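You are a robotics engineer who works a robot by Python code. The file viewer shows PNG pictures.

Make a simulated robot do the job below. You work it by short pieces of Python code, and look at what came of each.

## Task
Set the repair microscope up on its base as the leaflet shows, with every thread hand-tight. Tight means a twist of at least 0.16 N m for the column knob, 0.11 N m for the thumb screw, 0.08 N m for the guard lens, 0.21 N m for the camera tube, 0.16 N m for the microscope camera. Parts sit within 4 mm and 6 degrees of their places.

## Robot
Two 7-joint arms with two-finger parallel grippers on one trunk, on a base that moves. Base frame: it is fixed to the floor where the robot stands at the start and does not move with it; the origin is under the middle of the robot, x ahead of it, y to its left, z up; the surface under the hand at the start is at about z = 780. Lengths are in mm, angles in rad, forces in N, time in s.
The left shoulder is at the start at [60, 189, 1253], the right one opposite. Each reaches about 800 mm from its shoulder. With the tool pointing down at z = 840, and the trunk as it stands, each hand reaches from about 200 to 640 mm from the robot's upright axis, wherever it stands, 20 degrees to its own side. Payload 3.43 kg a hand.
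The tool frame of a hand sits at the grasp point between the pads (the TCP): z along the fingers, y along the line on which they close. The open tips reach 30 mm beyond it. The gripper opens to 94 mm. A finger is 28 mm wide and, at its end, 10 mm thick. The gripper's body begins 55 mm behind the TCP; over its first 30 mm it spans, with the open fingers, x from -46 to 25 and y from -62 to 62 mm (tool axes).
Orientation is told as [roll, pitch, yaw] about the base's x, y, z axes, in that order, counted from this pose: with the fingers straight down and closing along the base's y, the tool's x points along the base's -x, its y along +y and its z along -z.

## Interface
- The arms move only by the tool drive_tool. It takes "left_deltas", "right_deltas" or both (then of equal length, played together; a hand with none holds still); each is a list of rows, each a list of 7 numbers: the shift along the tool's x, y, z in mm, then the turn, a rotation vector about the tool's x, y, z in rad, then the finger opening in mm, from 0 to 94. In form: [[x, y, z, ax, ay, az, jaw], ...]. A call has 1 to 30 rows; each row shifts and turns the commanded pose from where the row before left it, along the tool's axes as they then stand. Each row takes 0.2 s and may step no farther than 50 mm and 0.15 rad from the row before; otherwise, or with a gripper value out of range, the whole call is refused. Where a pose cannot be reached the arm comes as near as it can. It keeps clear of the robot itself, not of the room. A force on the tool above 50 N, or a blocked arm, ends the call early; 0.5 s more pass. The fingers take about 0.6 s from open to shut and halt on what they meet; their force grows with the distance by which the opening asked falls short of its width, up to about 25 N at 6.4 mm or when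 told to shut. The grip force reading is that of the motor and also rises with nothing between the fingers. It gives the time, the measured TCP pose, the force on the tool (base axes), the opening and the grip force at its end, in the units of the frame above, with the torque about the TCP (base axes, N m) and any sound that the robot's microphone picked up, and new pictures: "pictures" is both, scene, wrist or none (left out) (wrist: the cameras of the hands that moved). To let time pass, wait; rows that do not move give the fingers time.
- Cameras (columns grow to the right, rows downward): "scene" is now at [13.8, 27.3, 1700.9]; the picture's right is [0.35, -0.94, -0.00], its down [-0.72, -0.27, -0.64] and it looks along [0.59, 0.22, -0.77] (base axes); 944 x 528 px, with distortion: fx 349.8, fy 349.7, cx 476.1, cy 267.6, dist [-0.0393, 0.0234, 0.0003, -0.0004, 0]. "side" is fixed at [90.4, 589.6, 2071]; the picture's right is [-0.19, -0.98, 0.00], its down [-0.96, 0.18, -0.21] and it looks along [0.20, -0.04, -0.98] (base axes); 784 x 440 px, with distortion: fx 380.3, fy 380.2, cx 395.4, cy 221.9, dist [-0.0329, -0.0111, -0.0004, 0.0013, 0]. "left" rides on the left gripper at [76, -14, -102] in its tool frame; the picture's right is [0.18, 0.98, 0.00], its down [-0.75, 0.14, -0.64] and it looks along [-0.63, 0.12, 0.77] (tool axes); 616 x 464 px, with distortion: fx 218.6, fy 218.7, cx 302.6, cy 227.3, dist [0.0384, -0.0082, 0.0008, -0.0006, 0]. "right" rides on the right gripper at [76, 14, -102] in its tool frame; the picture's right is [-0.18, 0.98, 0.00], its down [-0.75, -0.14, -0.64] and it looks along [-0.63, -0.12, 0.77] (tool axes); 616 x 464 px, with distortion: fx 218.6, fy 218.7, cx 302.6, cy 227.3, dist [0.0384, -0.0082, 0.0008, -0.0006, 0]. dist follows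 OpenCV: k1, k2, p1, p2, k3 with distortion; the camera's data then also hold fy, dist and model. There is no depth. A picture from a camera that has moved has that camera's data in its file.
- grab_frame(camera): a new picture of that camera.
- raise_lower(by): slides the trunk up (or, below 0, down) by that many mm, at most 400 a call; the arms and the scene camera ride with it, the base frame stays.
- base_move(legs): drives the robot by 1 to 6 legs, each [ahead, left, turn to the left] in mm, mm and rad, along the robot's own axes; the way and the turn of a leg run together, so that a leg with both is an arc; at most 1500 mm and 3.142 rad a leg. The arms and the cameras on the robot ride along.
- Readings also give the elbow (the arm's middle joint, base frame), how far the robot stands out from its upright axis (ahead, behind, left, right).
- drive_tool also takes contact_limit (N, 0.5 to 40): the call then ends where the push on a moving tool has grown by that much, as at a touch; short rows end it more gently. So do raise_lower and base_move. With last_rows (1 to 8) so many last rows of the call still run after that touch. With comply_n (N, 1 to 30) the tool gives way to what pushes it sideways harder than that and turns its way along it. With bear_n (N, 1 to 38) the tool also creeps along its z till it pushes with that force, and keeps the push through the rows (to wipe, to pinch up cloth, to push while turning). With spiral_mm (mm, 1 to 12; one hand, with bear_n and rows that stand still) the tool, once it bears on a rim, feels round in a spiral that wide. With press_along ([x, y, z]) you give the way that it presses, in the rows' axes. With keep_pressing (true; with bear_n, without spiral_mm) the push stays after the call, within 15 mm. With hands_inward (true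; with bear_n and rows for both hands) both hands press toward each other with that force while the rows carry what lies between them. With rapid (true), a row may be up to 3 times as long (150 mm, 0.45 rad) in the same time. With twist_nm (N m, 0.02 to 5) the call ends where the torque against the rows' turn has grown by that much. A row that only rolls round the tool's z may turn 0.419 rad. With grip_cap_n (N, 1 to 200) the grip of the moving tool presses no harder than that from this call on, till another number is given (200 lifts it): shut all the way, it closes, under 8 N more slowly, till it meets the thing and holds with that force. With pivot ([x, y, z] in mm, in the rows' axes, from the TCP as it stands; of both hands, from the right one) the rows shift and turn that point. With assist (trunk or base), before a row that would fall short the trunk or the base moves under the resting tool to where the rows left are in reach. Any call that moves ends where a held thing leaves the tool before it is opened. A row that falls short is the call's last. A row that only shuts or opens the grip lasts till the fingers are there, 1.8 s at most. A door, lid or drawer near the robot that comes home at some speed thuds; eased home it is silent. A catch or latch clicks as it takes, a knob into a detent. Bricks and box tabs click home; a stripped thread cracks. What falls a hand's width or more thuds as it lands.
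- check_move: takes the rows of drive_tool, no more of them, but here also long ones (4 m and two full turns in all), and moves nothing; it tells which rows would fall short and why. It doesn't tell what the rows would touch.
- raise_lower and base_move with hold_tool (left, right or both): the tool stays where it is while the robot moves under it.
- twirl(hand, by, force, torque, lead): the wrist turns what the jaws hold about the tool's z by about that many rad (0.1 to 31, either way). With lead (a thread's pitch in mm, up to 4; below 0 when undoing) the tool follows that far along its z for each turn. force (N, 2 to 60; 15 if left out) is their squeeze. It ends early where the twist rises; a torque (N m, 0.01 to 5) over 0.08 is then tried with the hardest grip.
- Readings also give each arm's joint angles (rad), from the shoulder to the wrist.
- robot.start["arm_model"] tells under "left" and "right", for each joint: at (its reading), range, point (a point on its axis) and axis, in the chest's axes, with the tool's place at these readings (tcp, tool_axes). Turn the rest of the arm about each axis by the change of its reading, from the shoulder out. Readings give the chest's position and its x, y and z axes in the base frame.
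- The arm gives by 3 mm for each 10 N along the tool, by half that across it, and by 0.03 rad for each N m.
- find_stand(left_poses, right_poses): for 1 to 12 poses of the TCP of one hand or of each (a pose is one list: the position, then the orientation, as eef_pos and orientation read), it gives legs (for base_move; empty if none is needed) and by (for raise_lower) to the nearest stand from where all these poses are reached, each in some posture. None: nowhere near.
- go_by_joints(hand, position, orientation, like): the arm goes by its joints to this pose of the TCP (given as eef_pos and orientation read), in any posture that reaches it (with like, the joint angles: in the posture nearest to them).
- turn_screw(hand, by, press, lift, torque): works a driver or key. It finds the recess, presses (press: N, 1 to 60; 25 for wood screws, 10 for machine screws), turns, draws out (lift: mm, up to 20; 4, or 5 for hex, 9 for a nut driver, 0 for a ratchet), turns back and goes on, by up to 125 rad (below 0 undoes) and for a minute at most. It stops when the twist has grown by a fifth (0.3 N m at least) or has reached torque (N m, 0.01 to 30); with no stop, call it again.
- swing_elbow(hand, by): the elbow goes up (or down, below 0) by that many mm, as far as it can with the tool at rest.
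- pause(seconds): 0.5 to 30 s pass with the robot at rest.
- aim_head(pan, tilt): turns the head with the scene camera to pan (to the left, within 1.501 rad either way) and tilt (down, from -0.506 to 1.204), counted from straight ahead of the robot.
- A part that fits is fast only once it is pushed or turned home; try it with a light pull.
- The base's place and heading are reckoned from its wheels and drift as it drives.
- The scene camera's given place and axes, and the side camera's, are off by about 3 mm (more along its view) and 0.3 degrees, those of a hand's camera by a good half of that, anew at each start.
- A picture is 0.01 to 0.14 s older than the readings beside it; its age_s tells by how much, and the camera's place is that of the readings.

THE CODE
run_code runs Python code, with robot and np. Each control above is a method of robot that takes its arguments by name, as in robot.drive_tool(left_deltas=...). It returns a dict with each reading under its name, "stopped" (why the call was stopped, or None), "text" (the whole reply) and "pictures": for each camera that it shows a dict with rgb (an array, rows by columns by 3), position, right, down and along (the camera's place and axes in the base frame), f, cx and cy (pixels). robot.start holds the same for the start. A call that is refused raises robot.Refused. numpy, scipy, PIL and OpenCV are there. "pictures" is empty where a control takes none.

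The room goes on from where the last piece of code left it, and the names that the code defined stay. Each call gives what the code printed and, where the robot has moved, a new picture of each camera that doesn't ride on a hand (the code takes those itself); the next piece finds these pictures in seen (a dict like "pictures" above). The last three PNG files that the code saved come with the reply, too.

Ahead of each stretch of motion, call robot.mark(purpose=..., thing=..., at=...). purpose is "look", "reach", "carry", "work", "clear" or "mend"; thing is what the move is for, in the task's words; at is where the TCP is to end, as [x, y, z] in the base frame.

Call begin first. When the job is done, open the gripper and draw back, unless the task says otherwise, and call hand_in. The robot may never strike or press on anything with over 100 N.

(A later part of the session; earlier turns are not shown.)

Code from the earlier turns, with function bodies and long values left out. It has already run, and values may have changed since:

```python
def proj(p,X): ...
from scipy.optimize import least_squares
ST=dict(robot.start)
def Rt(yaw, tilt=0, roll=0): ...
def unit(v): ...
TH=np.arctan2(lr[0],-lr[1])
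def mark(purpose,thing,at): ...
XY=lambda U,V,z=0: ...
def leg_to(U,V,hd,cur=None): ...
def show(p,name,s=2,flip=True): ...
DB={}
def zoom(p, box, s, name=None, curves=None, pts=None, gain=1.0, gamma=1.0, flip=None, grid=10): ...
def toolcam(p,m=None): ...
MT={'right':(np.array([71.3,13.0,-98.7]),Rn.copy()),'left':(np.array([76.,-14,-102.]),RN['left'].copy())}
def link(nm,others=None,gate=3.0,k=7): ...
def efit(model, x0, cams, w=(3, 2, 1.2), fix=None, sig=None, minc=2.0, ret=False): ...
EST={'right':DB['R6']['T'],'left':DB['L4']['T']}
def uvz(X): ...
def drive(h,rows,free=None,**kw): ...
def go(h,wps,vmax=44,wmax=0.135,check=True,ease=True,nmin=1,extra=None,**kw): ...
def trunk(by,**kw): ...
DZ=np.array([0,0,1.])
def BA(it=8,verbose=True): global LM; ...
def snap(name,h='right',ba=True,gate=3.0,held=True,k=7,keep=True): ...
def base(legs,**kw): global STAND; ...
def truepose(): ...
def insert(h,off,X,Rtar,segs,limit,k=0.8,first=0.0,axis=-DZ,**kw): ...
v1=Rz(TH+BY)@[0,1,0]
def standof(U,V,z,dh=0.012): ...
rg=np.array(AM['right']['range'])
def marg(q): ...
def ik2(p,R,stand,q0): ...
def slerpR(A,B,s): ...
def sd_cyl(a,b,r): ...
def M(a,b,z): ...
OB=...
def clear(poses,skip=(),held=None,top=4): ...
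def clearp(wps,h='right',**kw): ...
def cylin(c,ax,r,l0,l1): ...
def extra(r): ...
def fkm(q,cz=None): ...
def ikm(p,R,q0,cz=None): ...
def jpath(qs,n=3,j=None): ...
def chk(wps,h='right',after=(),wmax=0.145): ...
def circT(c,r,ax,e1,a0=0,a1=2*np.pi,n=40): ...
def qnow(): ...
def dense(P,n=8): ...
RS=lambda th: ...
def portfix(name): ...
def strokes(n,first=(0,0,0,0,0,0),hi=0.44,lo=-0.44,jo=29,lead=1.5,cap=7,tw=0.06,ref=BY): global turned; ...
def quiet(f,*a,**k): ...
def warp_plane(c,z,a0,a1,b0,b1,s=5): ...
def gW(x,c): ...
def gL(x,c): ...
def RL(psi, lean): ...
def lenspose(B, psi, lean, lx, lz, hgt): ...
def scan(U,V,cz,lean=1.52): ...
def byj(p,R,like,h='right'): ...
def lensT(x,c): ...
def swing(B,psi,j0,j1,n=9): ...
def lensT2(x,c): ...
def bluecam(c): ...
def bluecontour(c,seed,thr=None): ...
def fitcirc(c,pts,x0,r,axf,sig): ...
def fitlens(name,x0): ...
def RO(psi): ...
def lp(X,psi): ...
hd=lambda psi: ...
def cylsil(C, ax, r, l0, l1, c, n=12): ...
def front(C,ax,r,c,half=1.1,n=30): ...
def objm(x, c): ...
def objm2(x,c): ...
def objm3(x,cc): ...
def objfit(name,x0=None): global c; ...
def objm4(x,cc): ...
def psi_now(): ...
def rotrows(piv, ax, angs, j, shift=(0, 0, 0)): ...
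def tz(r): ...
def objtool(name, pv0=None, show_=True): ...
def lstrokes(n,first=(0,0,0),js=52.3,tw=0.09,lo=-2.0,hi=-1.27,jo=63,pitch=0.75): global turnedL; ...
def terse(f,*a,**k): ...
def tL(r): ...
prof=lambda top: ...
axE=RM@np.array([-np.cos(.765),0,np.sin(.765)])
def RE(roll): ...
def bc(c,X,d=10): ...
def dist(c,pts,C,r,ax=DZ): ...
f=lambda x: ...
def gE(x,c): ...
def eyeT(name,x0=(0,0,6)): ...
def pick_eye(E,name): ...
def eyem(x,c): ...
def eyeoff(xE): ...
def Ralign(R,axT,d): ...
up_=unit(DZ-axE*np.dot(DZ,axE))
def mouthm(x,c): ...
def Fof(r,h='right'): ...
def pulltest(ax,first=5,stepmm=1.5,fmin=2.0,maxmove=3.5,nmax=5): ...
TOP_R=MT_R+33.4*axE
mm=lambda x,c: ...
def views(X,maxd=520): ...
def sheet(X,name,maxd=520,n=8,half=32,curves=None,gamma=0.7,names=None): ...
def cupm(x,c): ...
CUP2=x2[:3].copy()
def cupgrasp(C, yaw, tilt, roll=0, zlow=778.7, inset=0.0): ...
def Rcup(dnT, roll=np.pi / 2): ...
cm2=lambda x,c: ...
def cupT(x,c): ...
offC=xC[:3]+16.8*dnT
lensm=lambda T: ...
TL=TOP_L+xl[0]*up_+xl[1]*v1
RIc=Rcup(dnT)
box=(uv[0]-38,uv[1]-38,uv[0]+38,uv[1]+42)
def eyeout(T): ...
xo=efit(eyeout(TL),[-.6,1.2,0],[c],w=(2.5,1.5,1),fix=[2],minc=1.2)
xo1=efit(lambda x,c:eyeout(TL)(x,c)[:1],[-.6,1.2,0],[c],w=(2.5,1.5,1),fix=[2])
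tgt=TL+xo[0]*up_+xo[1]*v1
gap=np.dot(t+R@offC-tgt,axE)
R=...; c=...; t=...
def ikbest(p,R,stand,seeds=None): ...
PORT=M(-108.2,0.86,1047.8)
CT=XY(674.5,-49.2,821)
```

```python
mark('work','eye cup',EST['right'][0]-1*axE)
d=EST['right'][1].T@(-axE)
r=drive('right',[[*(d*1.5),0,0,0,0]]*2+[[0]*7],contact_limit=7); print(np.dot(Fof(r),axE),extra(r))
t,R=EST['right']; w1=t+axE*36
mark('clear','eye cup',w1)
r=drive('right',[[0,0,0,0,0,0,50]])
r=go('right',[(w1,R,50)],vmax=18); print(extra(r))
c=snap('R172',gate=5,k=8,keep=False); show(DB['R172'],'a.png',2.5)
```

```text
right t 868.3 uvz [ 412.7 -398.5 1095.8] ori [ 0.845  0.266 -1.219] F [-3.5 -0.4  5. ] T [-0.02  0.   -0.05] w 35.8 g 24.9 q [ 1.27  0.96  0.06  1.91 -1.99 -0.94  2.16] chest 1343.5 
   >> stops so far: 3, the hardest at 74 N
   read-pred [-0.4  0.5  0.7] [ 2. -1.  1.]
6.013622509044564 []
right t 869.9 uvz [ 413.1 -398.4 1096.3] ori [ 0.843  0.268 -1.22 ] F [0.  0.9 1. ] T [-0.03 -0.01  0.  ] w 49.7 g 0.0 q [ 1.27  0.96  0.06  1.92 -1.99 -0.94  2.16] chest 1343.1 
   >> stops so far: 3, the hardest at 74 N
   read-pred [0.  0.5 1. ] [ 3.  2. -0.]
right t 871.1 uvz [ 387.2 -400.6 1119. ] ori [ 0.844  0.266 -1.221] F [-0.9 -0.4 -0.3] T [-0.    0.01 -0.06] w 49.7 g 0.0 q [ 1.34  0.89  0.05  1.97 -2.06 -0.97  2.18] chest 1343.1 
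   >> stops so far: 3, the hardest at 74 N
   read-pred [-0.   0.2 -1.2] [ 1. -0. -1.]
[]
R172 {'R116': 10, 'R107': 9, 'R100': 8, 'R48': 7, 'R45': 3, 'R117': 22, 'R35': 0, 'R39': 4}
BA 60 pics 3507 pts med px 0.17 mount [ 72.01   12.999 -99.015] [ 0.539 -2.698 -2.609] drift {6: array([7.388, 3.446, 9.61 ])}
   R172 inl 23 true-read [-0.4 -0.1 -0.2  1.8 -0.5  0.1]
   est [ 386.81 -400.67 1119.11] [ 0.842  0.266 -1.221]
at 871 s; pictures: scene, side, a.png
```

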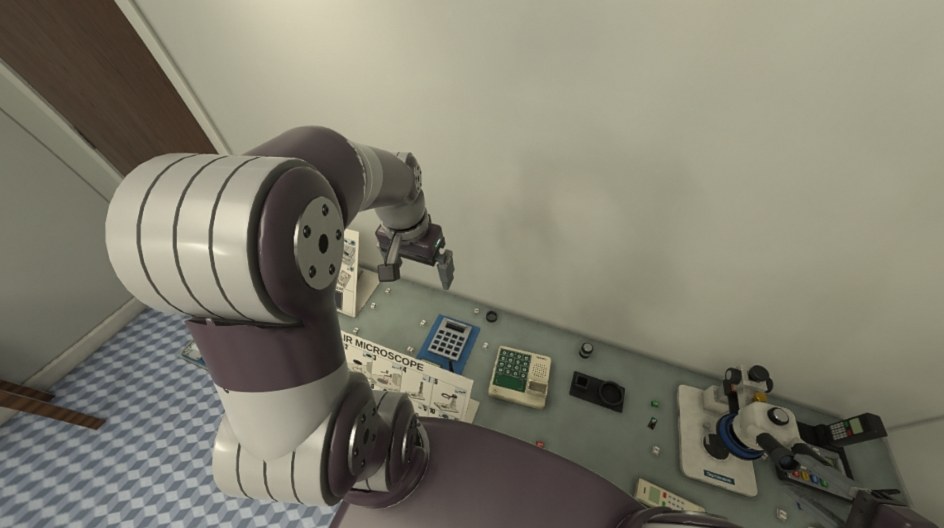

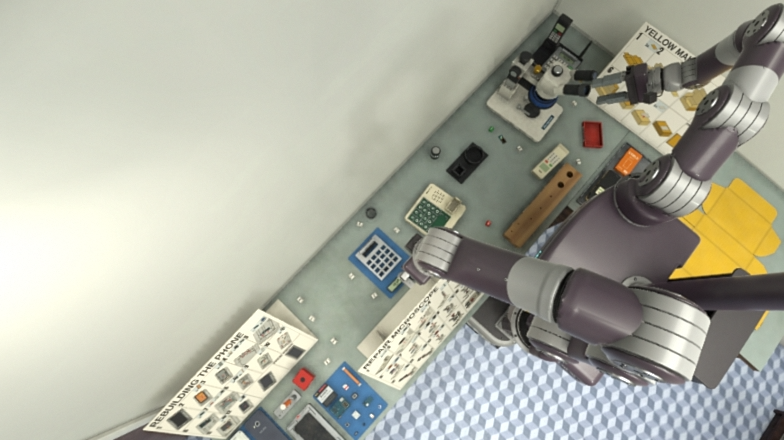

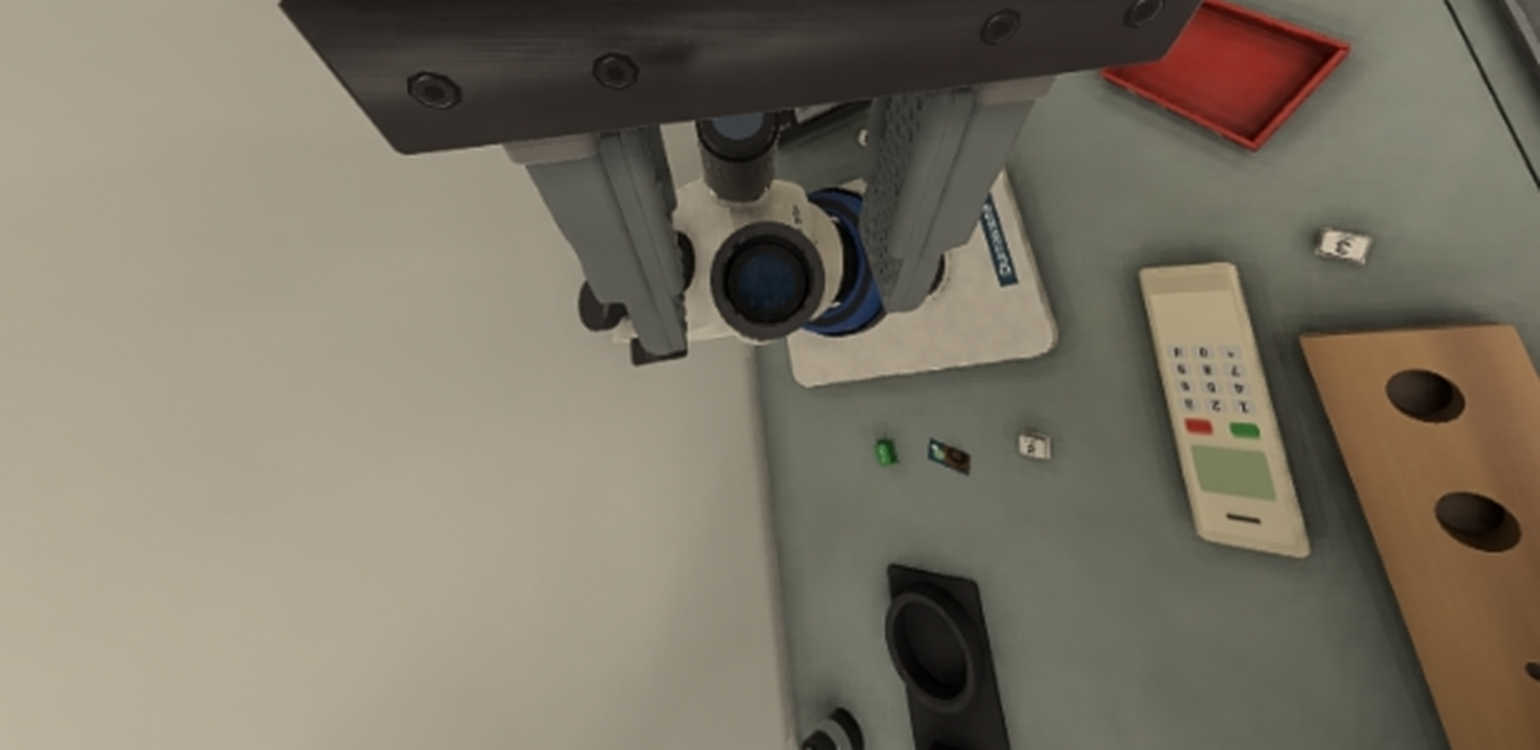

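```python
PC2,RC2=cupgrasp(CUP2,np.radians(62),0.45,np.pi,zlow=779.0)
t,R=EST['right']
wp=[(XY(372,-340,1135),slerpR(R,RC2,0.25),50),(XY(440,-70,1090),RC2,52)]
cl=clearp(wp); ok=chk(wp)
lg=leg_to(168,61,TH+0.012,cur=truepose()); print(lg)
if ok and cl>8:
    mark('reach','eye cup',PC2)
    r=go('right',wp); print(r['stopped'])
    if not r['stopped']:
        r=base([lg])
        if not r['stopped']:
            r=trunk(-108)
            c=snap('R173',gate=9,k=9); link('R173',gate=3,k=9); BA(); EST['right']=DB['R173']['T']; print(uvz(EST['right'][0]),truepose(),uvz(np.r_[truepose()[:2],0])); show(DB['R173'],'a.png',2.5)
```

```text
   clear: [(('fingers', 'cupL'), 23.5, 0), (('fingers', 'eyeL'), 34.1, 0), (('fingers', 'eyeR'), 66.9, 0), (('fingers', 'tubeL'), 67.5, 0)]
  rows 9 k 1 every row is in reach
[63.55968213087153, -1.37603621876831, -0.005308411506964372]
right t 874.2 uvz [ 441.8  -67.2 1091.8] ori [ 0.01   0.449 -2.056] F [0.3 0.5 0.1] T [0.01 0.   0.01] w 50.6 g 0.1 q [ 0.09  0.59  0.27  2.41 -0.93 -0.52  2.89] chest 1338.6 
   >> stops so far: 3, the hardest at 74 N
   read-pred [1.8 2.8 1.8] [-5. -7. -1.]
None
[89.8, 148.9, 0.637] None
right t 875.8 uvz [ 507.5  -68.7 1090.3] ori [ 0.005  0.452 -2.061] F [-0.4  0.2  0.4] T [-0.02 -0.01 -0.01] w 50.6 g 0.0 q [ 0.09  0.59  0.27  2.41 -0.94 -0.52  2.89] chest 1338.6 
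   >> stops so far: 3, the hardest at 74 N
right t 877.7 uvz [505.3 -69.4 983. ] ori [ 0.009  0.453 -2.061] F [ 0.2 -0.6  0.2] T [-0.02 -0.02 -0.02] w 50.6 g 0.1 q [ 0.09  0.58  0.28  2.4  -0.94 -0.52  2.9 ] chest 1230.7 
   >> stops so far: 3, the hardest at 74 N
R173 {'R33': 53, 'R4': 29, 'R32': 43, 'R99': 9, 'R5': 28, 'R89': 29, 'R40': 18, 'R108': 48, 'R6': 27}
BA 60 pics 3523 pts med px 0.17 mount [ 71.973  12.998 -98.988] [ 0.47  -2.397 -2.521] drift {7: array([ 7.574,  2.749, 10.064])}
   R173 inl 94 true-read [-0.  -0.   0.4  0.4  1.1  0.2]
   est [504.48 -70.29 983.29] [ 0.008  0.453 -2.061]
R173 {'R33': 79, 'R4': 31, 'R32': 53, 'R99': 11, 'R5': 44, 'R89': 31, 'R40': 18, 'R108': 64, 'R6': 46}
BA 60 pics 3528 pts med px 0.17 mount [ 71.991  13.014 -98.981] [ 0.549 -2.492 -2.484] drift {7: array([ 7.757,  2.712, 10.001])}
   R154 inl 73 true-read [ 0.7  0.6 -0.4  0.6 -1.2 -0.5]
   R156 inl 10 true-read [-0.3 -0.2 -0.3  1.6 -0.5  0.1]
   R173 inl 119 true-read [-0.  -0.   0.5  1.1  1.   0.5]
[504.623 -70.429 983.41 ] [np.float64(96.76374799257304), np.float64(146.0996805355365), np.float64(0.6470011306851522)] [164.763  59.679   0.   ]
at 878 s; pictures: scene, side, a.png
```

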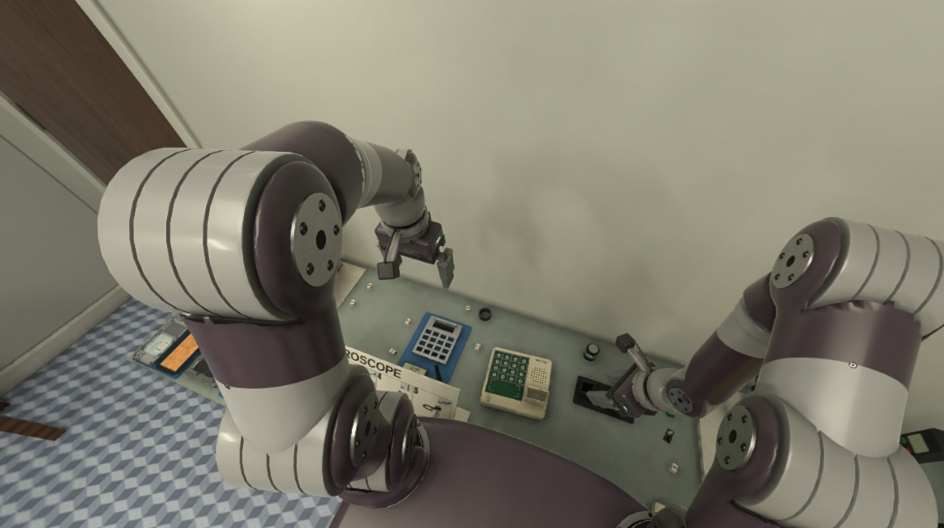

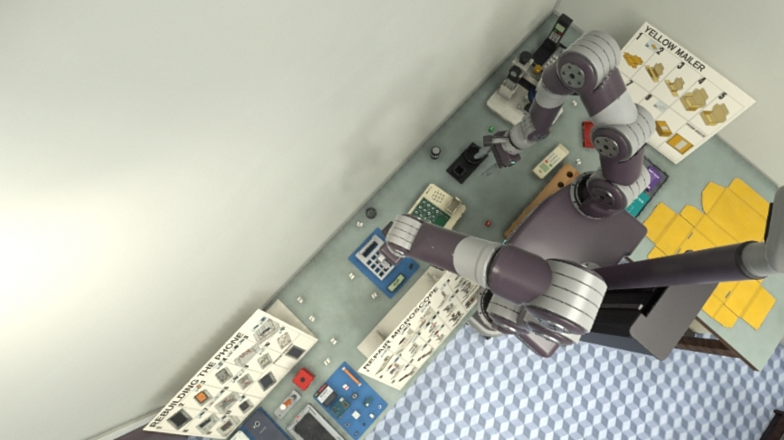

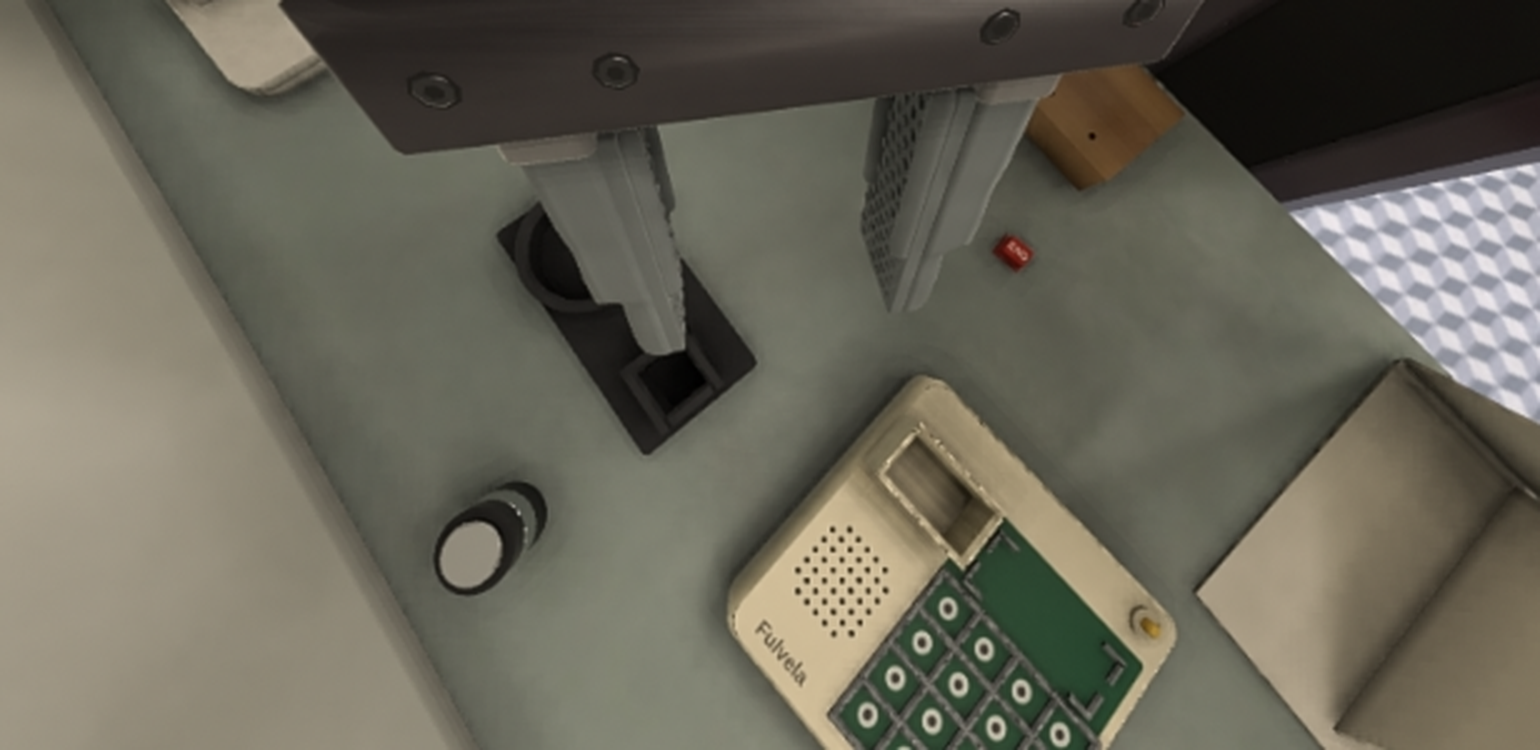

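```python
print(uvz(ST['right_elbow']))
pre=PC2+[0,0,30]
wp=[(pre+XY(-25,-45,40),RC2,52),(pre,RC2,52)]
cl=clearp(wp); ok=chk(wp,after=[(PC2,RC2)])
if ok and cl>8:
    mark('reach','eye cup',PC2)
    r=go('right',wp,vmax=42); print(r['stopped'])
    c=snap('R174',gate=5,k=8,keep=False); show(DB['R174'],'b.png',2.5)
    xa=efit(cm2,list(CUP2),[c],w=(3,2,1.2,1),fix=[2],minc=1.5); print(uvz(xa),uvz(CUP2))
    xb=efit(cm2,list(xa),[c],w=(1.5,1),minc=1.5); print(uvz(xb))
    uv=proj(c,xa); zoom(c,(uv[0]-35,uv[1]-35,uv[0]+35,uv[1]+35),9,'a.png',gamma=0.55,gain=1.3,curves=cm2(xa,c))
```

```text
[ 451.875 -143.992 1440.7  ]
   clear: [(('camera', 'wall'), 14.4, 10), (('fingers', 'cup2'), 17.0, 10), (('fingers', 'wall'), 22.0, 10), (('housing', 'wall'), 26.9, 10)]
  rows 10 k 1 right hand would fall short: row 3, 4, 5, 6, 7, 8, 9, 10 (row 3: joint 7 at its end (1 is at the shoulder); short by 22.0 mm and 0.0 rad; another posture of the arm reaches the last pose; with assist the robot looks for a place fr
at 878 s; pictures: scene, side
```

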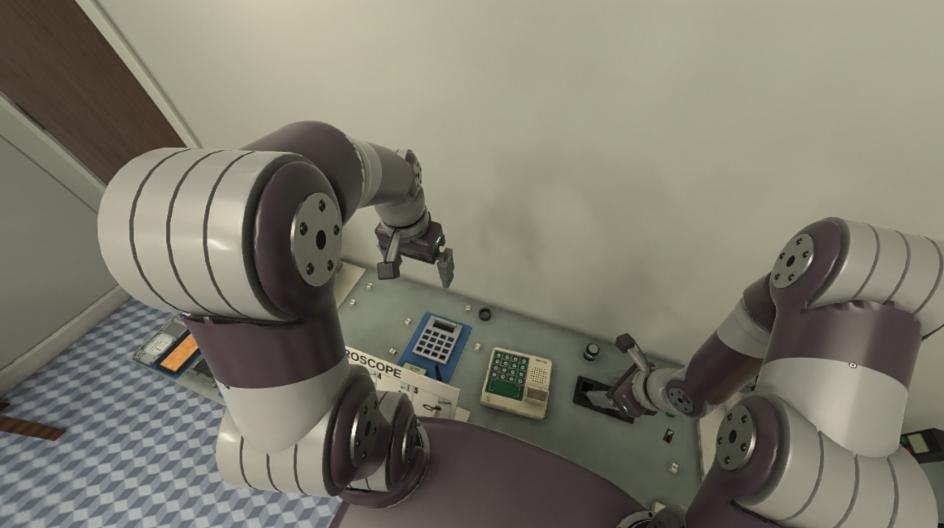

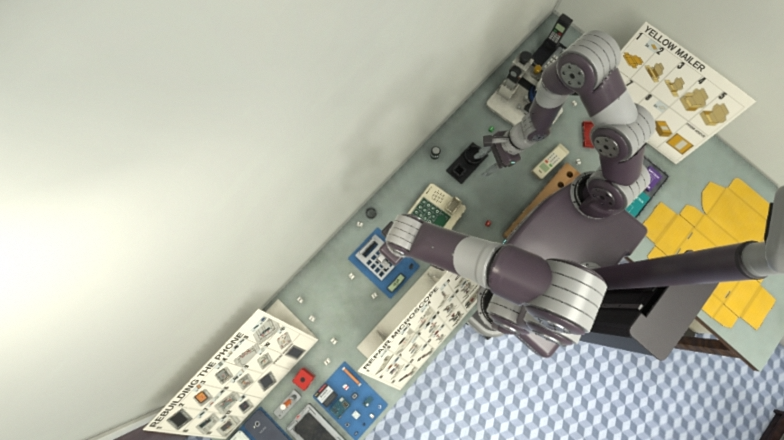

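```python
q0=np.array(qnow()); 
qa,e=ikm(pre+XY(-12,-22,30),RC2,[-.62,1.5,.2,.75,.7,.3,2.1]); print(np.round(qa,2),e)
qp,e=ikm(pre,RC2,qa); print(np.round(qp,2),e)
jp=jpath([q0,qa],n=8,j=52)
for p_,R_,_ in jp: print(np.round(uvz(p_)),np.round(uvz(R_[:,2]),2))
wp=[(p_,R_,52) for p_,R_,_ in jp[:-1]]+[(pre+XY(-12,-22,30),RC2,52),(pre,RC2,52)]
cl=clearp(wp); ok=chk(wp,after=[(PC2,RC2)])
```

```text
[-0.6   1.22  0.33  0.95  0.71  0.31  2.02] 0.00017213066472852168
[-0.62  1.44  0.21  0.76  0.54  0.38  2.22] 4.7926610788125015e-05
[555. -73. 961.] [ 0.27  0.27 -0.92]
[602. -64. 942.] [ 0.31  0.18 -0.93]
[641. -42. 925.] [ 0.34  0.13 -0.93]
[669.  -7. 911.] [ 0.34  0.1  -0.93]
[688.  39. 897.] [ 0.33  0.12 -0.94]
[695.  96. 886.] [ 0.3   0.17 -0.94]
[691. 163. 878.] [ 0.26  0.26 -0.93]
[676. 235. 875.] [ 0.2   0.38 -0.9 ]
   clear: [(('camera', 'wall'), 14.4, 12), (('fingers', 'wall'), 16.1, 7), (('fingers', 'cup2'), 17.0, 12), (('fingers', 'deskphone'), 21.3, 9)]
  rows 12 k 1 every row is in reach
at 878 s; pictures: scene, side
```

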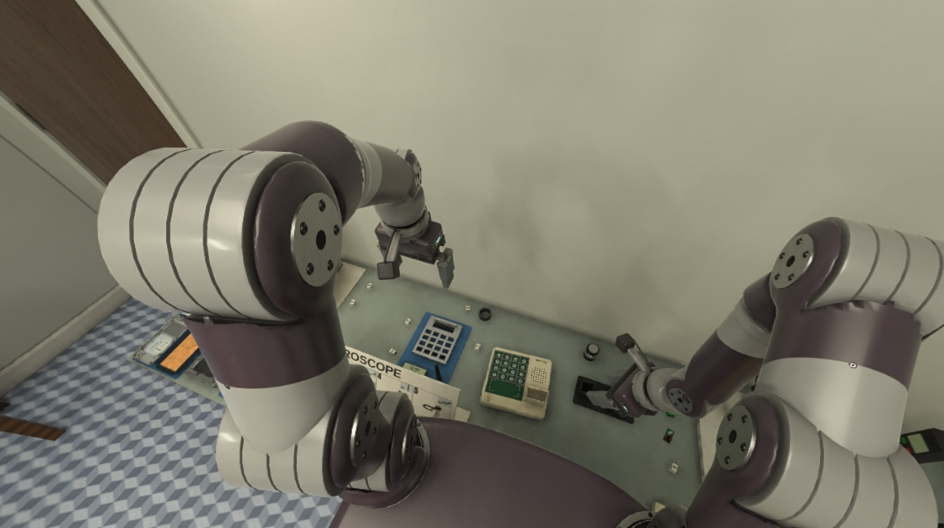

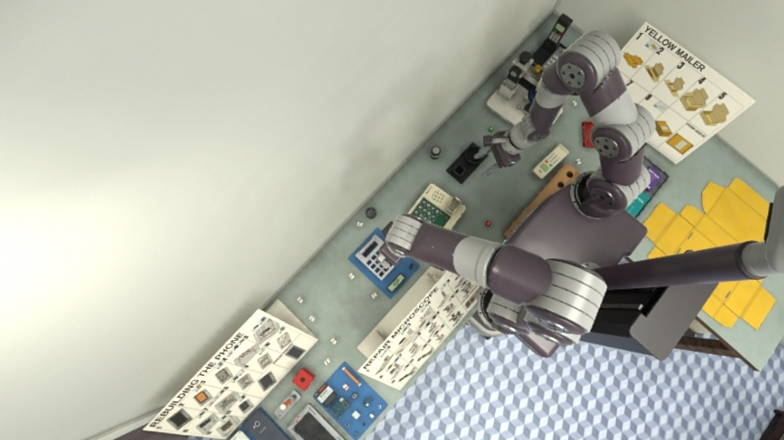

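```python
qm,e=ikm(XY(625,15,930),jp[3][1],(q0+qa)/2); print(np.round(qm,2),e)
jp2=jpath([q0,qm,qa],n=4,j=52)
for p_,R_,_ in jp2: print(np.round(uvz(p_)),end=' ')
wp=[(p_,R_,52) for p_,R_,_ in jp2]+[(pre,RC2,52)]
cl=clearp(wp); clear(jp2); ok=chk(wp,after=[(PC2,RC2)])
if ok and cl>8:
    mark('reach','eye cup',PC2)
    r=go('right',wp,vmax=38); print(r['stopped'])
    c=snap('R174',gate=5,k=8,keep=False); show(DB['R174'],'b.png',2.5)
    xa=efit(cm2,list(CUP2),[c],w=(3,2,1.2,1),fix=[2],minc=1.5); print(uvz(xa),uvz(CUP2))
    xb=efit(cm2,list(xa),[c],w=(1.5,1),minc=1.5); print(uvz(xb))
    uv=proj(c,xa); zoom(c,(uv[0]-35,uv[1]-35,uv[0]+35,uv[1]+35),9,'a.png',gamma=0.55,gain=1.3,curves=cm2(xa,c))
```

```text
[-0.35  0.64  0.6   1.67  0.16 -0.13  2.27] 0.00017421563678441505
[547. -69. 965.] [585. -55. 951.] [611. -27. 940.] [625.  15. 930.] [653.  60. 913.] [671. 113. 898.] [679. 172. 885.] [676. 235. 875.]    clear: [(('camera', 'wall'), 14.4, 11), (('fingers', 'cup2'), 17.0, 11), (('fingers', 'deskphone'), 18.2, 8), (('fingers', 'wall'), 22.0, 11)]
   clear: [(('fingers', 'deskphone'), 18.3, 6), (('camera', 'wall'), 26.4, 7), (('fingers', 'wall'), 30.8, 6), (('housing', 'wall'), 38.9, 7)]
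  rows 11 k 1 every row is in reach
right t 881.0 uvz [686.4 259.3 843.4] ori [ 0.001  0.448 -2.056] F [ 0.1 -0.4 -0.2] T [0.01 0.02 0.02] w 50.6 g 0.1 q [-0.63  1.36  0.39  0.63  0.5   0.4   2.27] chest 1227.6 
   >> stops so far: 3, the hardest at 74 N
   read-pred [-1.3  2.5 -1.9] [-2.  0.  3.]
None
R174 {'R86': 5, 'R85': 9, 'R7': 0, 'R6': 3, 'R5': 4, 'R42': 40, 'R41': 56, 'R40': 2}
BA 61 pics 3559 pts med px 0.17 mount [ 72.01   13.028 -98.992] [ 0.588 -2.519 -2.437] drift {7: array([7.207, 2.917, 9.891])}
   R174 inl 77 true-read [-0.2  0.4  0.1 -0.7  0.1  1. ]
   est [686.29 259.61 843.39] [ 0.002  0.447 -2.058]
   fit [397.941 621.52  793.818] n 96 med 0.13
[689.911 262.042 793.818] [690.698 262.502 793.818]
   fit [397.96  621.554 794.098] n 96 med 0.13
[689.948 262.058 794.098]
at 881 s; pictures: scene, side, b.png, a.png
```

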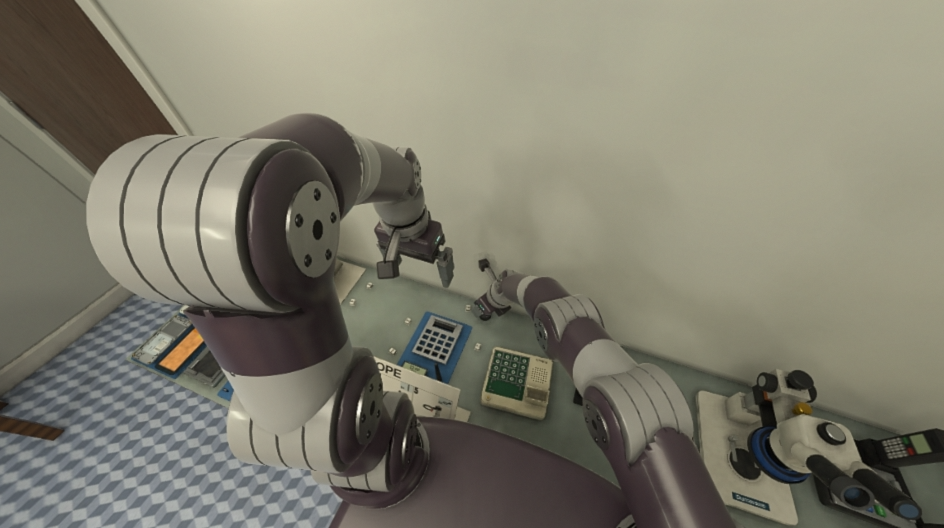

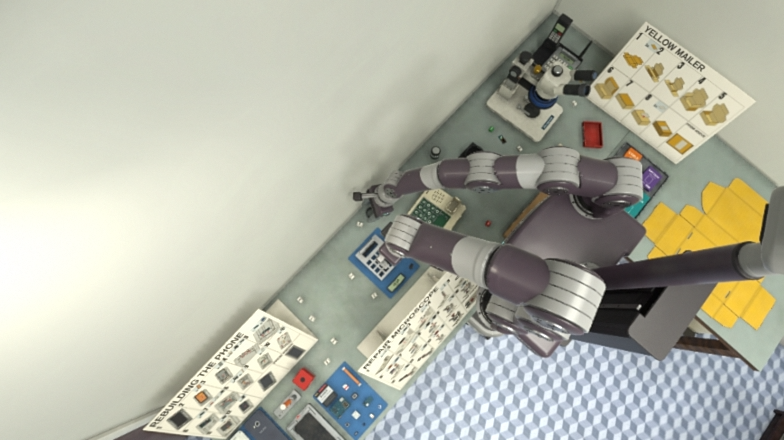

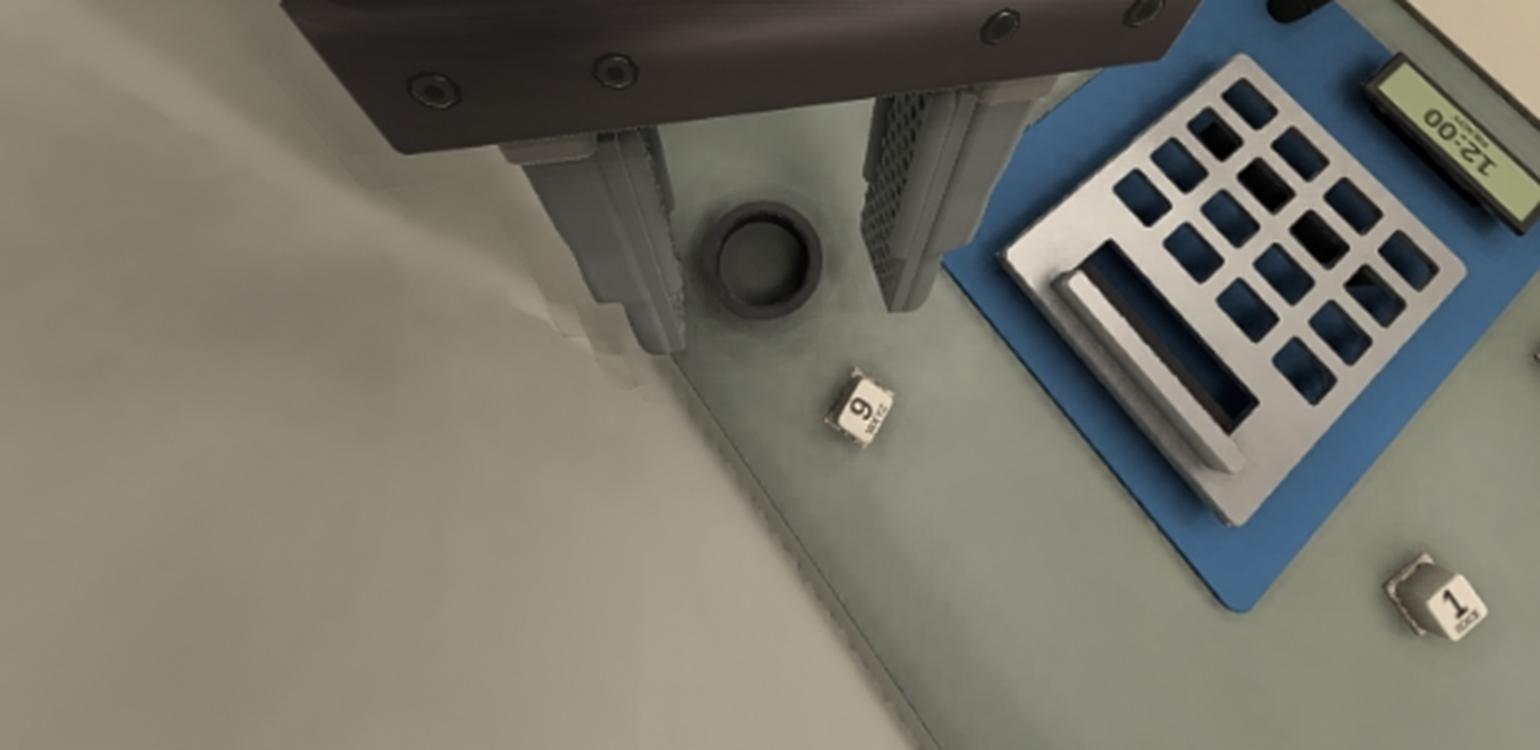

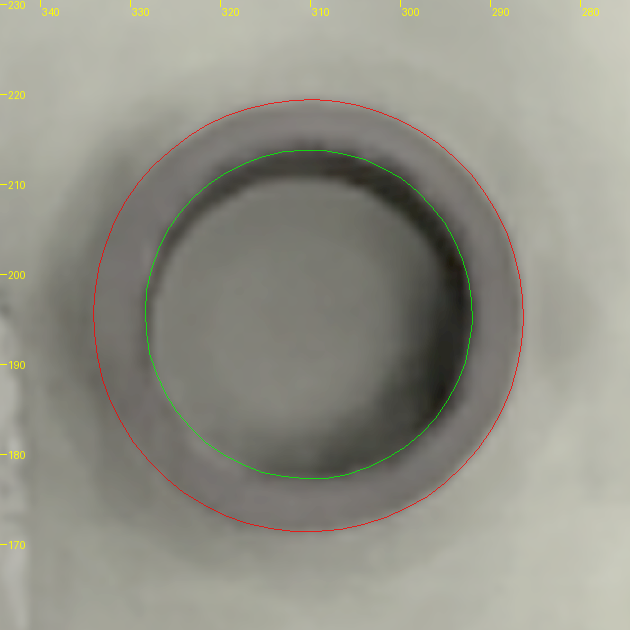

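```python
PC2,RC2=cupgrasp(xa,np.radians(62),0.45,np.pi,zlow=778.3)
mark('reach','eye cup',PC2)
r=go('right',[(PC2,RC2,48)],vmax=8,contact_limit=6)
print(r['stopped'])
if not r['stopped']:
    r=drive('right',[[0,0,0,0,0,0,0]],grip_cap_n=200); Tg=EST['right']
    if not r['stopped'] and 33<ST['right_width']<39:
        mark('carry','eye cup',TOP_R+axE*30)
        p0,R0=EST['right']; r=go('right',[(p0+XY(-6,-6,32),R0,0)],vmax=16); print(extra(r))
        snap('R175',ba=False); show(DB['R175'],'b.png',2.5)
        ct=toolcam(DB['R175'],MT['right']); dnT=Tg[1].T@(-DZ); top0=Tg[1].T@(xa-Tg[0]); x0=[*top0,np.arcsin(dnT[0]),dnT[1],14.3]; print(x0)
        xC_=efit(cupT,x0,[ct],w=(3,2,1.2,1),fix=[5]); xC=efit(cupT,x0,[ct],w=(3,2,1.2,1),fix=[3,4])
        uv=proj(ct,xC[:3]); zoom(ct,(uv[0]-38,uv[1]-38,uv[0]+38,uv[1]+38),9,'a.png',gamma=0.55,gain=1.4,curves=cupT(xC,ct))
```

```text
right t 883.7 uvz [688.4 254.9 815.9] ori [-0.003  0.456 -2.059] F [ 0.  -0.1  0.3] T [-0.01 -0.03 -0.05] w 48.4 g 0.1 q [-0.62  1.46  0.36  0.56  0.53  0.39  2.23] chest 1227.5 
   >> stops so far: 3, the hardest at 74 N
   read-pred [ 1.6 -1.4  1.3] [ 7. -0.  1.]
None
right t 884.7 uvz [688.3 254.5 816.1] ori [-0.003  0.452 -2.059] F [-0.8  0.6  0.7] T [-0.02  0.03  0.  ] w 34.9 g 25.3 q [-0.62  1.46  0.35  0.56  0.52  0.4   2.24] chest 1227.6 
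   >> stops so far: 3, the hardest at 74 N
   read-pred [ 1.  -1.5  1.2] [1. 2. 1.]
right t 885.9 uvz [680.6 248.9 847.5] ori [-0.003  0.452 -2.059] F [ 0.4  0.8 -0.8] T [0.03 0.02 0.  ] w 34.9 g 24.6 q [-0.62  1.27  0.47  0.68  0.58  0.36  2.18] chest 1227.5 
   >> stops so far: 3, the hardest at 74 N
   read-pred [-0.9 -0.7  0.3] [1. 1. 1.]
[]
   est [681.28 249.42 847.27] [-0.002  0.452 -2.059]
[np.float64(-3.2077481217615964), np.float64(-0.8735522859542937), np.float64(22.202535499467032), np.float64(-0.45162497398842555), np.float64(0.0011803441812095414), 14.3]
   fit [-2.486  0.115 23.841 -0.456 -0.007 14.3  ] n 98 med 0.10
   fit [-2.484  0.05  23.791 -0.452  0.001 14.334] n 98 med 0.09
at 886 s; pictures: scene, side, b.png, a.png
```

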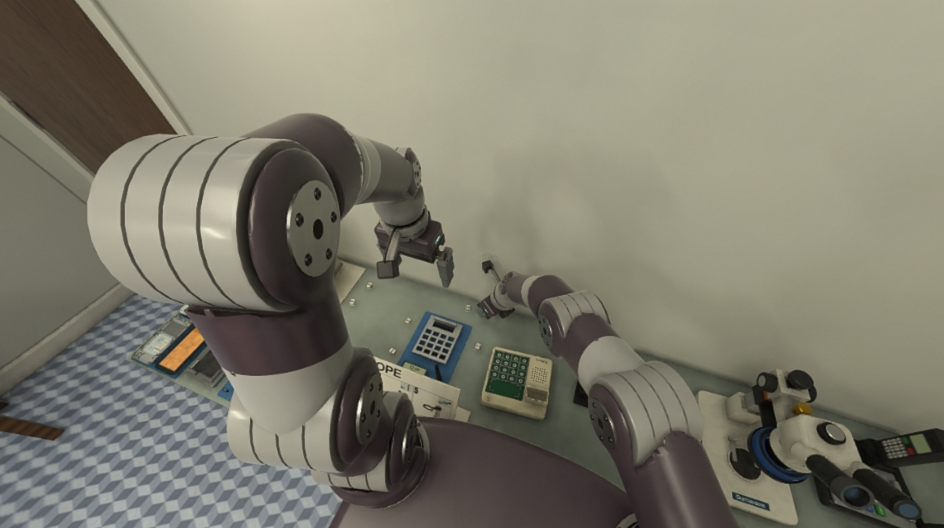

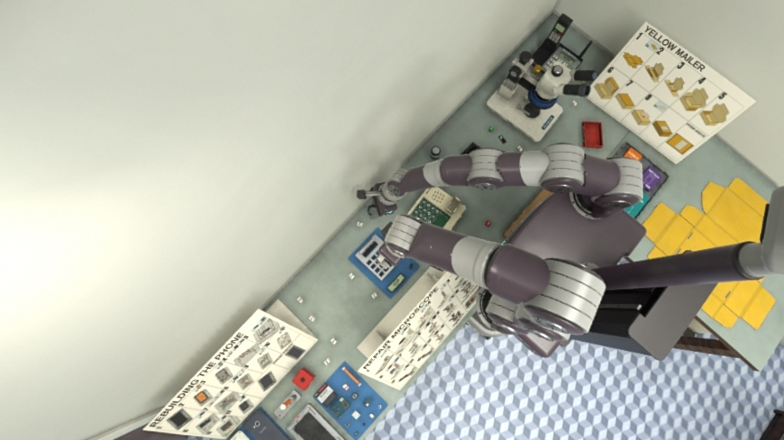

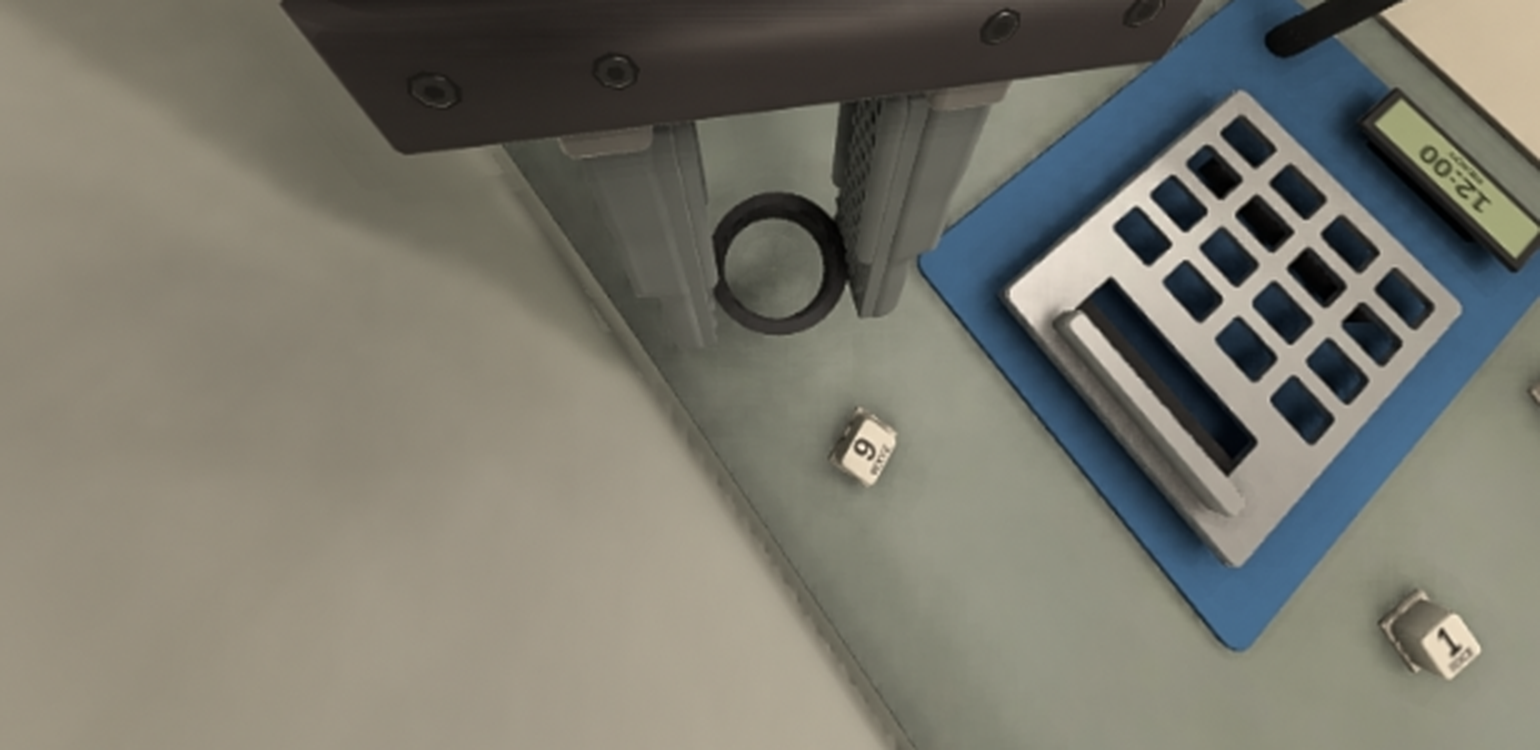

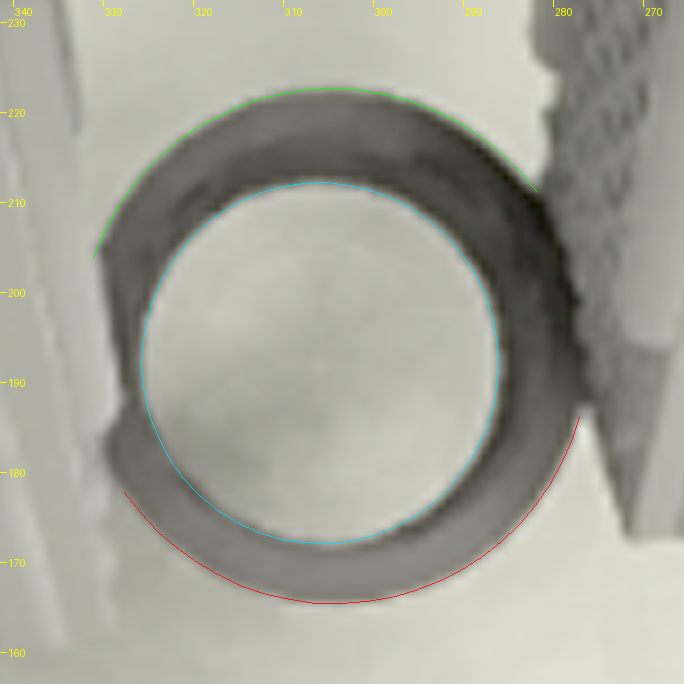

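```python
OB.pop('cup2',None)
dnT=unit([np.sin(xC[3]),xC[4],np.cos(xC[3])]); offC=xC[:3]+16.8*dnT
heldC=cylin(xC[:3],dnT,18.5,0,16.8); RIc=Rcup(dnT)
TR=TOP_R+0.6*up_+0.3*v1
Ppre=TR+10*axE-RIc@offC
mark('carry','eye cup',Ppre-16*axE)
r=trunk(85); print(r['stopped'])
q0=np.array(qnow())
qe,e=ikm(Ppre+axE*35,RIc,[1.53,.75,.21,1.6,-2.4,-1.3,2.45]); print(np.round(qe,2),e)
def pathtry(qs,n=4,tail=(),held=None,j=0,after=()):
    jp=jpath(qs,n=n,j=j)
    print(' '.join(str(np.round(uvz(p_)).astype(int)) for p_,_,_ in jp))
    wp=list(jp)+list(tail); cl=clearp(wp,held=held); ok=chk(wp,after=after); return wp,cl,ok
wp,cl,ok=pathtry([q0,qe],n=10,tail=[(Ppre,RIc,0)],held=heldC)
qm=np.array([0.35,0.45,0.35,2.05,-0.9,-0.45,2.3]); print(np.round(uvz(fkm(qm)[0])))
wp,cl,ok=pathtry([q0,qm,qe],n=5,tail=[(Ppre,RIc,0)],held=heldC)
```

```text
right t 887.5 uvz [681.6 248.9 931.8] ori [-0.003  0.452 -2.059] F [ 0.  -0.6  0.1] T [-0.02  0.    0.01] w 34.8 g 25.1 q [-0.62  1.27  0.48  0.66  0.57  0.37  2.19] chest 1313.6 
   >> stops so far: 3, the hardest at 74 N
None
[ 1.51  0.73  0.37  1.47 -2.4  -1.27  2.45] 0.00011278385227295461
[775 125 956] [839  -4 986] [ 869 -128 1020] [ 866 -241 1052] [ 835 -336 1078] [ 777 -410 1096] [ 698 -461 1107] [ 601 -488 1114] [ 493 -489 1121] [ 380 -466 1134]
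   clear: [(('fingers', 'wall'), -71.0, 9), (('camera', 'wall'), -71.0, 7), (('housing', 'wall'), -71.0, 11), (('held', 'wall'), -70.9, 16)]
  rows 28 k 1 every row is in reach
[ 648. -205. 1133.]
[744 124 971] [ 771    5 1015] [ 760  -96 1059] [ 716 -168 1099] [ 648 -205 1133] [ 655 -275 1145] [ 630 -343 1151] [ 573 -402 1150] [ 488 -444 1143] [ 380 -466 1134]
   clear: [(('held', 'wall'), -43.3, 6), (('fingers', 'wall'), -38.8, 6), (('housing', 'wall'), -32.6, 6), (('camera', 'wall'), -28.2, 5)]
  rows 24 k 1 every row is in reach
at 887 s; pictures: scene, side
```

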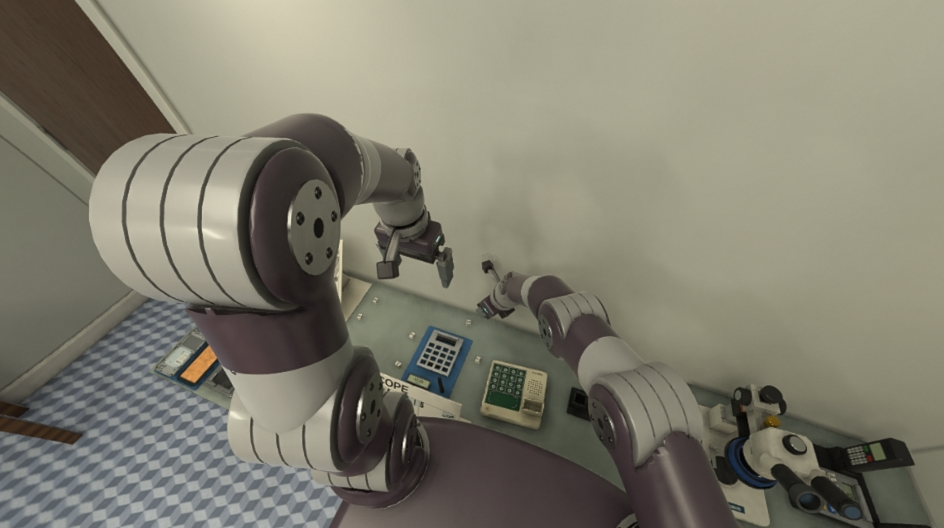

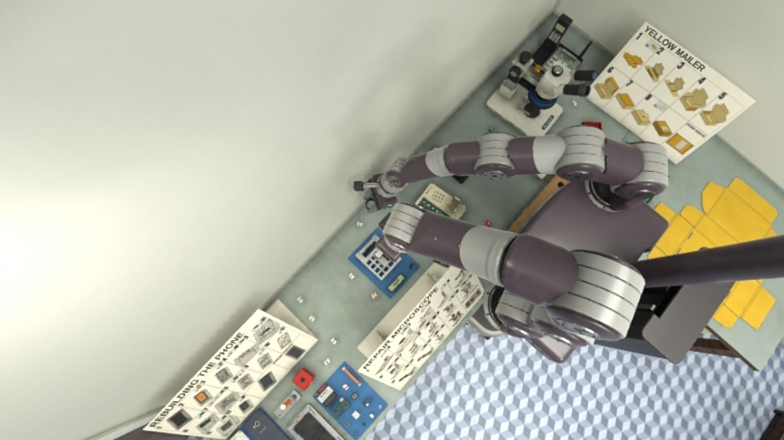

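```python
def wristpath(pts,qa,qb,n=12,j=0,sw=None):
    pts=np.array(pts); L=np.r_[0,np.cumsum(np.linalg.norm(np.diff(pts,axis=0),axis=1))]; out=[]; qs=[]
    for s in np.linspace(0,1,n+1)[1:]:
        P=np.array([np.interp(s*L[-1],L,pts[:,k]) for k in range(3)]); u=s if sw is None else np.interp(s,*sw)
        qi=qa+(qb-qa)*s; qi[4:]=(qa+(qb-qa)*u)[4:]
        wts=np.array([1,1,1,1,8,8,8])*3
        so=least_squares(lambda q:np.r_[fkm(q)[0]-P,wts*(q-qi)],np.clip(qi,rg[:,0]+.06,rg[:,1]-.06),bounds=(rg[:,0]+.05,rg[:,1]-.05))
        out.append((P,fkm(so.x)[1],j)); qs.append(so.x)
    return out,np.array(qs)
t,R=EST['right']
pts=[t,XY(600,130,965),XY(420,-200,1110),XY(360,-400,1150),Ppre+axE*35]
wp,qs=wristpath(pts,q0,qe,n=14)
for w,q in zip(wp,qs): print(np.round(uvz(w[0])).astype(int),np.round(uvz(w[1][:,2]),2),np.round(uvz(w[1][:,0]),2),np.round(q,2))
wp=wp[:-1]+[(Ppre+axE*35,RIc,0),(Ppre,RIc,0)]
cl=clearp(wp,held=heldC); ok=chk(wp,after=[(Ppre-20*axE,RIc)])
```

```text
[649 201 945] [ 0.21  0.26 -0.94] [0.3  0.9  0.32] [-0.62  1.06  0.57  0.94  0.36  0.25  2.21]
[616 153 959] [ 0.21  0.18 -0.96] [0.16 0.96 0.21] [-0.61  0.89  0.62  1.21  0.15  0.14  2.23]
[586 105 976] [ 0.21  0.14 -0.97] [0.02 0.99 0.14] [-0.56  0.75  0.64  1.47 -0.07  0.02  2.24]
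[560  56 998] [ 0.21  0.14 -0.97] [-0.09  0.99  0.12] [-0.48  0.62  0.65  1.71 -0.28 -0.1   2.26]
[ 533    7 1019] [ 0.19  0.18 -0.97] [-0.15  0.98  0.15] [-0.34  0.52  0.64  1.93 -0.49 -0.22  2.28]
[ 506  -42 1040] [ 0.18  0.24 -0.95] [-0.14  0.97  0.22] [-0.14  0.43  0.62  2.13 -0.71 -0.33  2.3 ]
[ 480  -90 1062] [ 0.21  0.32 -0.92] [-0.05  0.95  0.32] [ 0.14  0.38  0.59  2.28 -0.92 -0.45  2.32]
[ 453 -139 1083] [ 0.31  0.39 -0.87] [0.11 0.89 0.44] [ 0.51  0.34  0.57  2.4  -1.13 -0.57  2.34]
[ 427 -188 1105] [ 0.48  0.39 -0.78] [0.28 0.78 0.56] [ 0.94  0.34  0.55  2.47 -1.35 -0.69  2.36]
[ 407 -242 1118] [ 0.66  0.31 -0.68] [0.35 0.68 0.65] [ 1.32  0.37  0.56  2.42 -1.56 -0.81  2.37]
[ 391 -298 1130] [ 0.78  0.25 -0.58] [0.27 0.7  0.66] [ 1.55  0.41  0.55  2.28 -1.77 -0.92  2.39]
[ 374 -354 1141] [ 0.81  0.26 -0.53] [0.12 0.81 0.58] [ 1.64  0.46  0.52  2.08 -1.98 -1.04  2.41]
[ 363 -410 1147] [ 0.76  0.34 -0.55] [-0.09  0.9   0.44] [ 1.63  0.54  0.46  1.81 -2.19 -1.16  2.43]
[ 380 -466 1134] [ 0.62  0.48 -0.62] [-0.38  0.87  0.3 ] [ 1.51  0.73  0.37  1.47 -2.4  -1.27  2.45]
   clear: [(('held', 'eyeR'), 10.2, 25), (('fingers', 'eyeR'), 13.0, 25), (('held', 'cupL'), 23.9, 25), (('fingers', 'cupL'), 27.7, 25)]
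  rows 24 k 1 every row is in reach
at 887 s; pictures: scene, side
```

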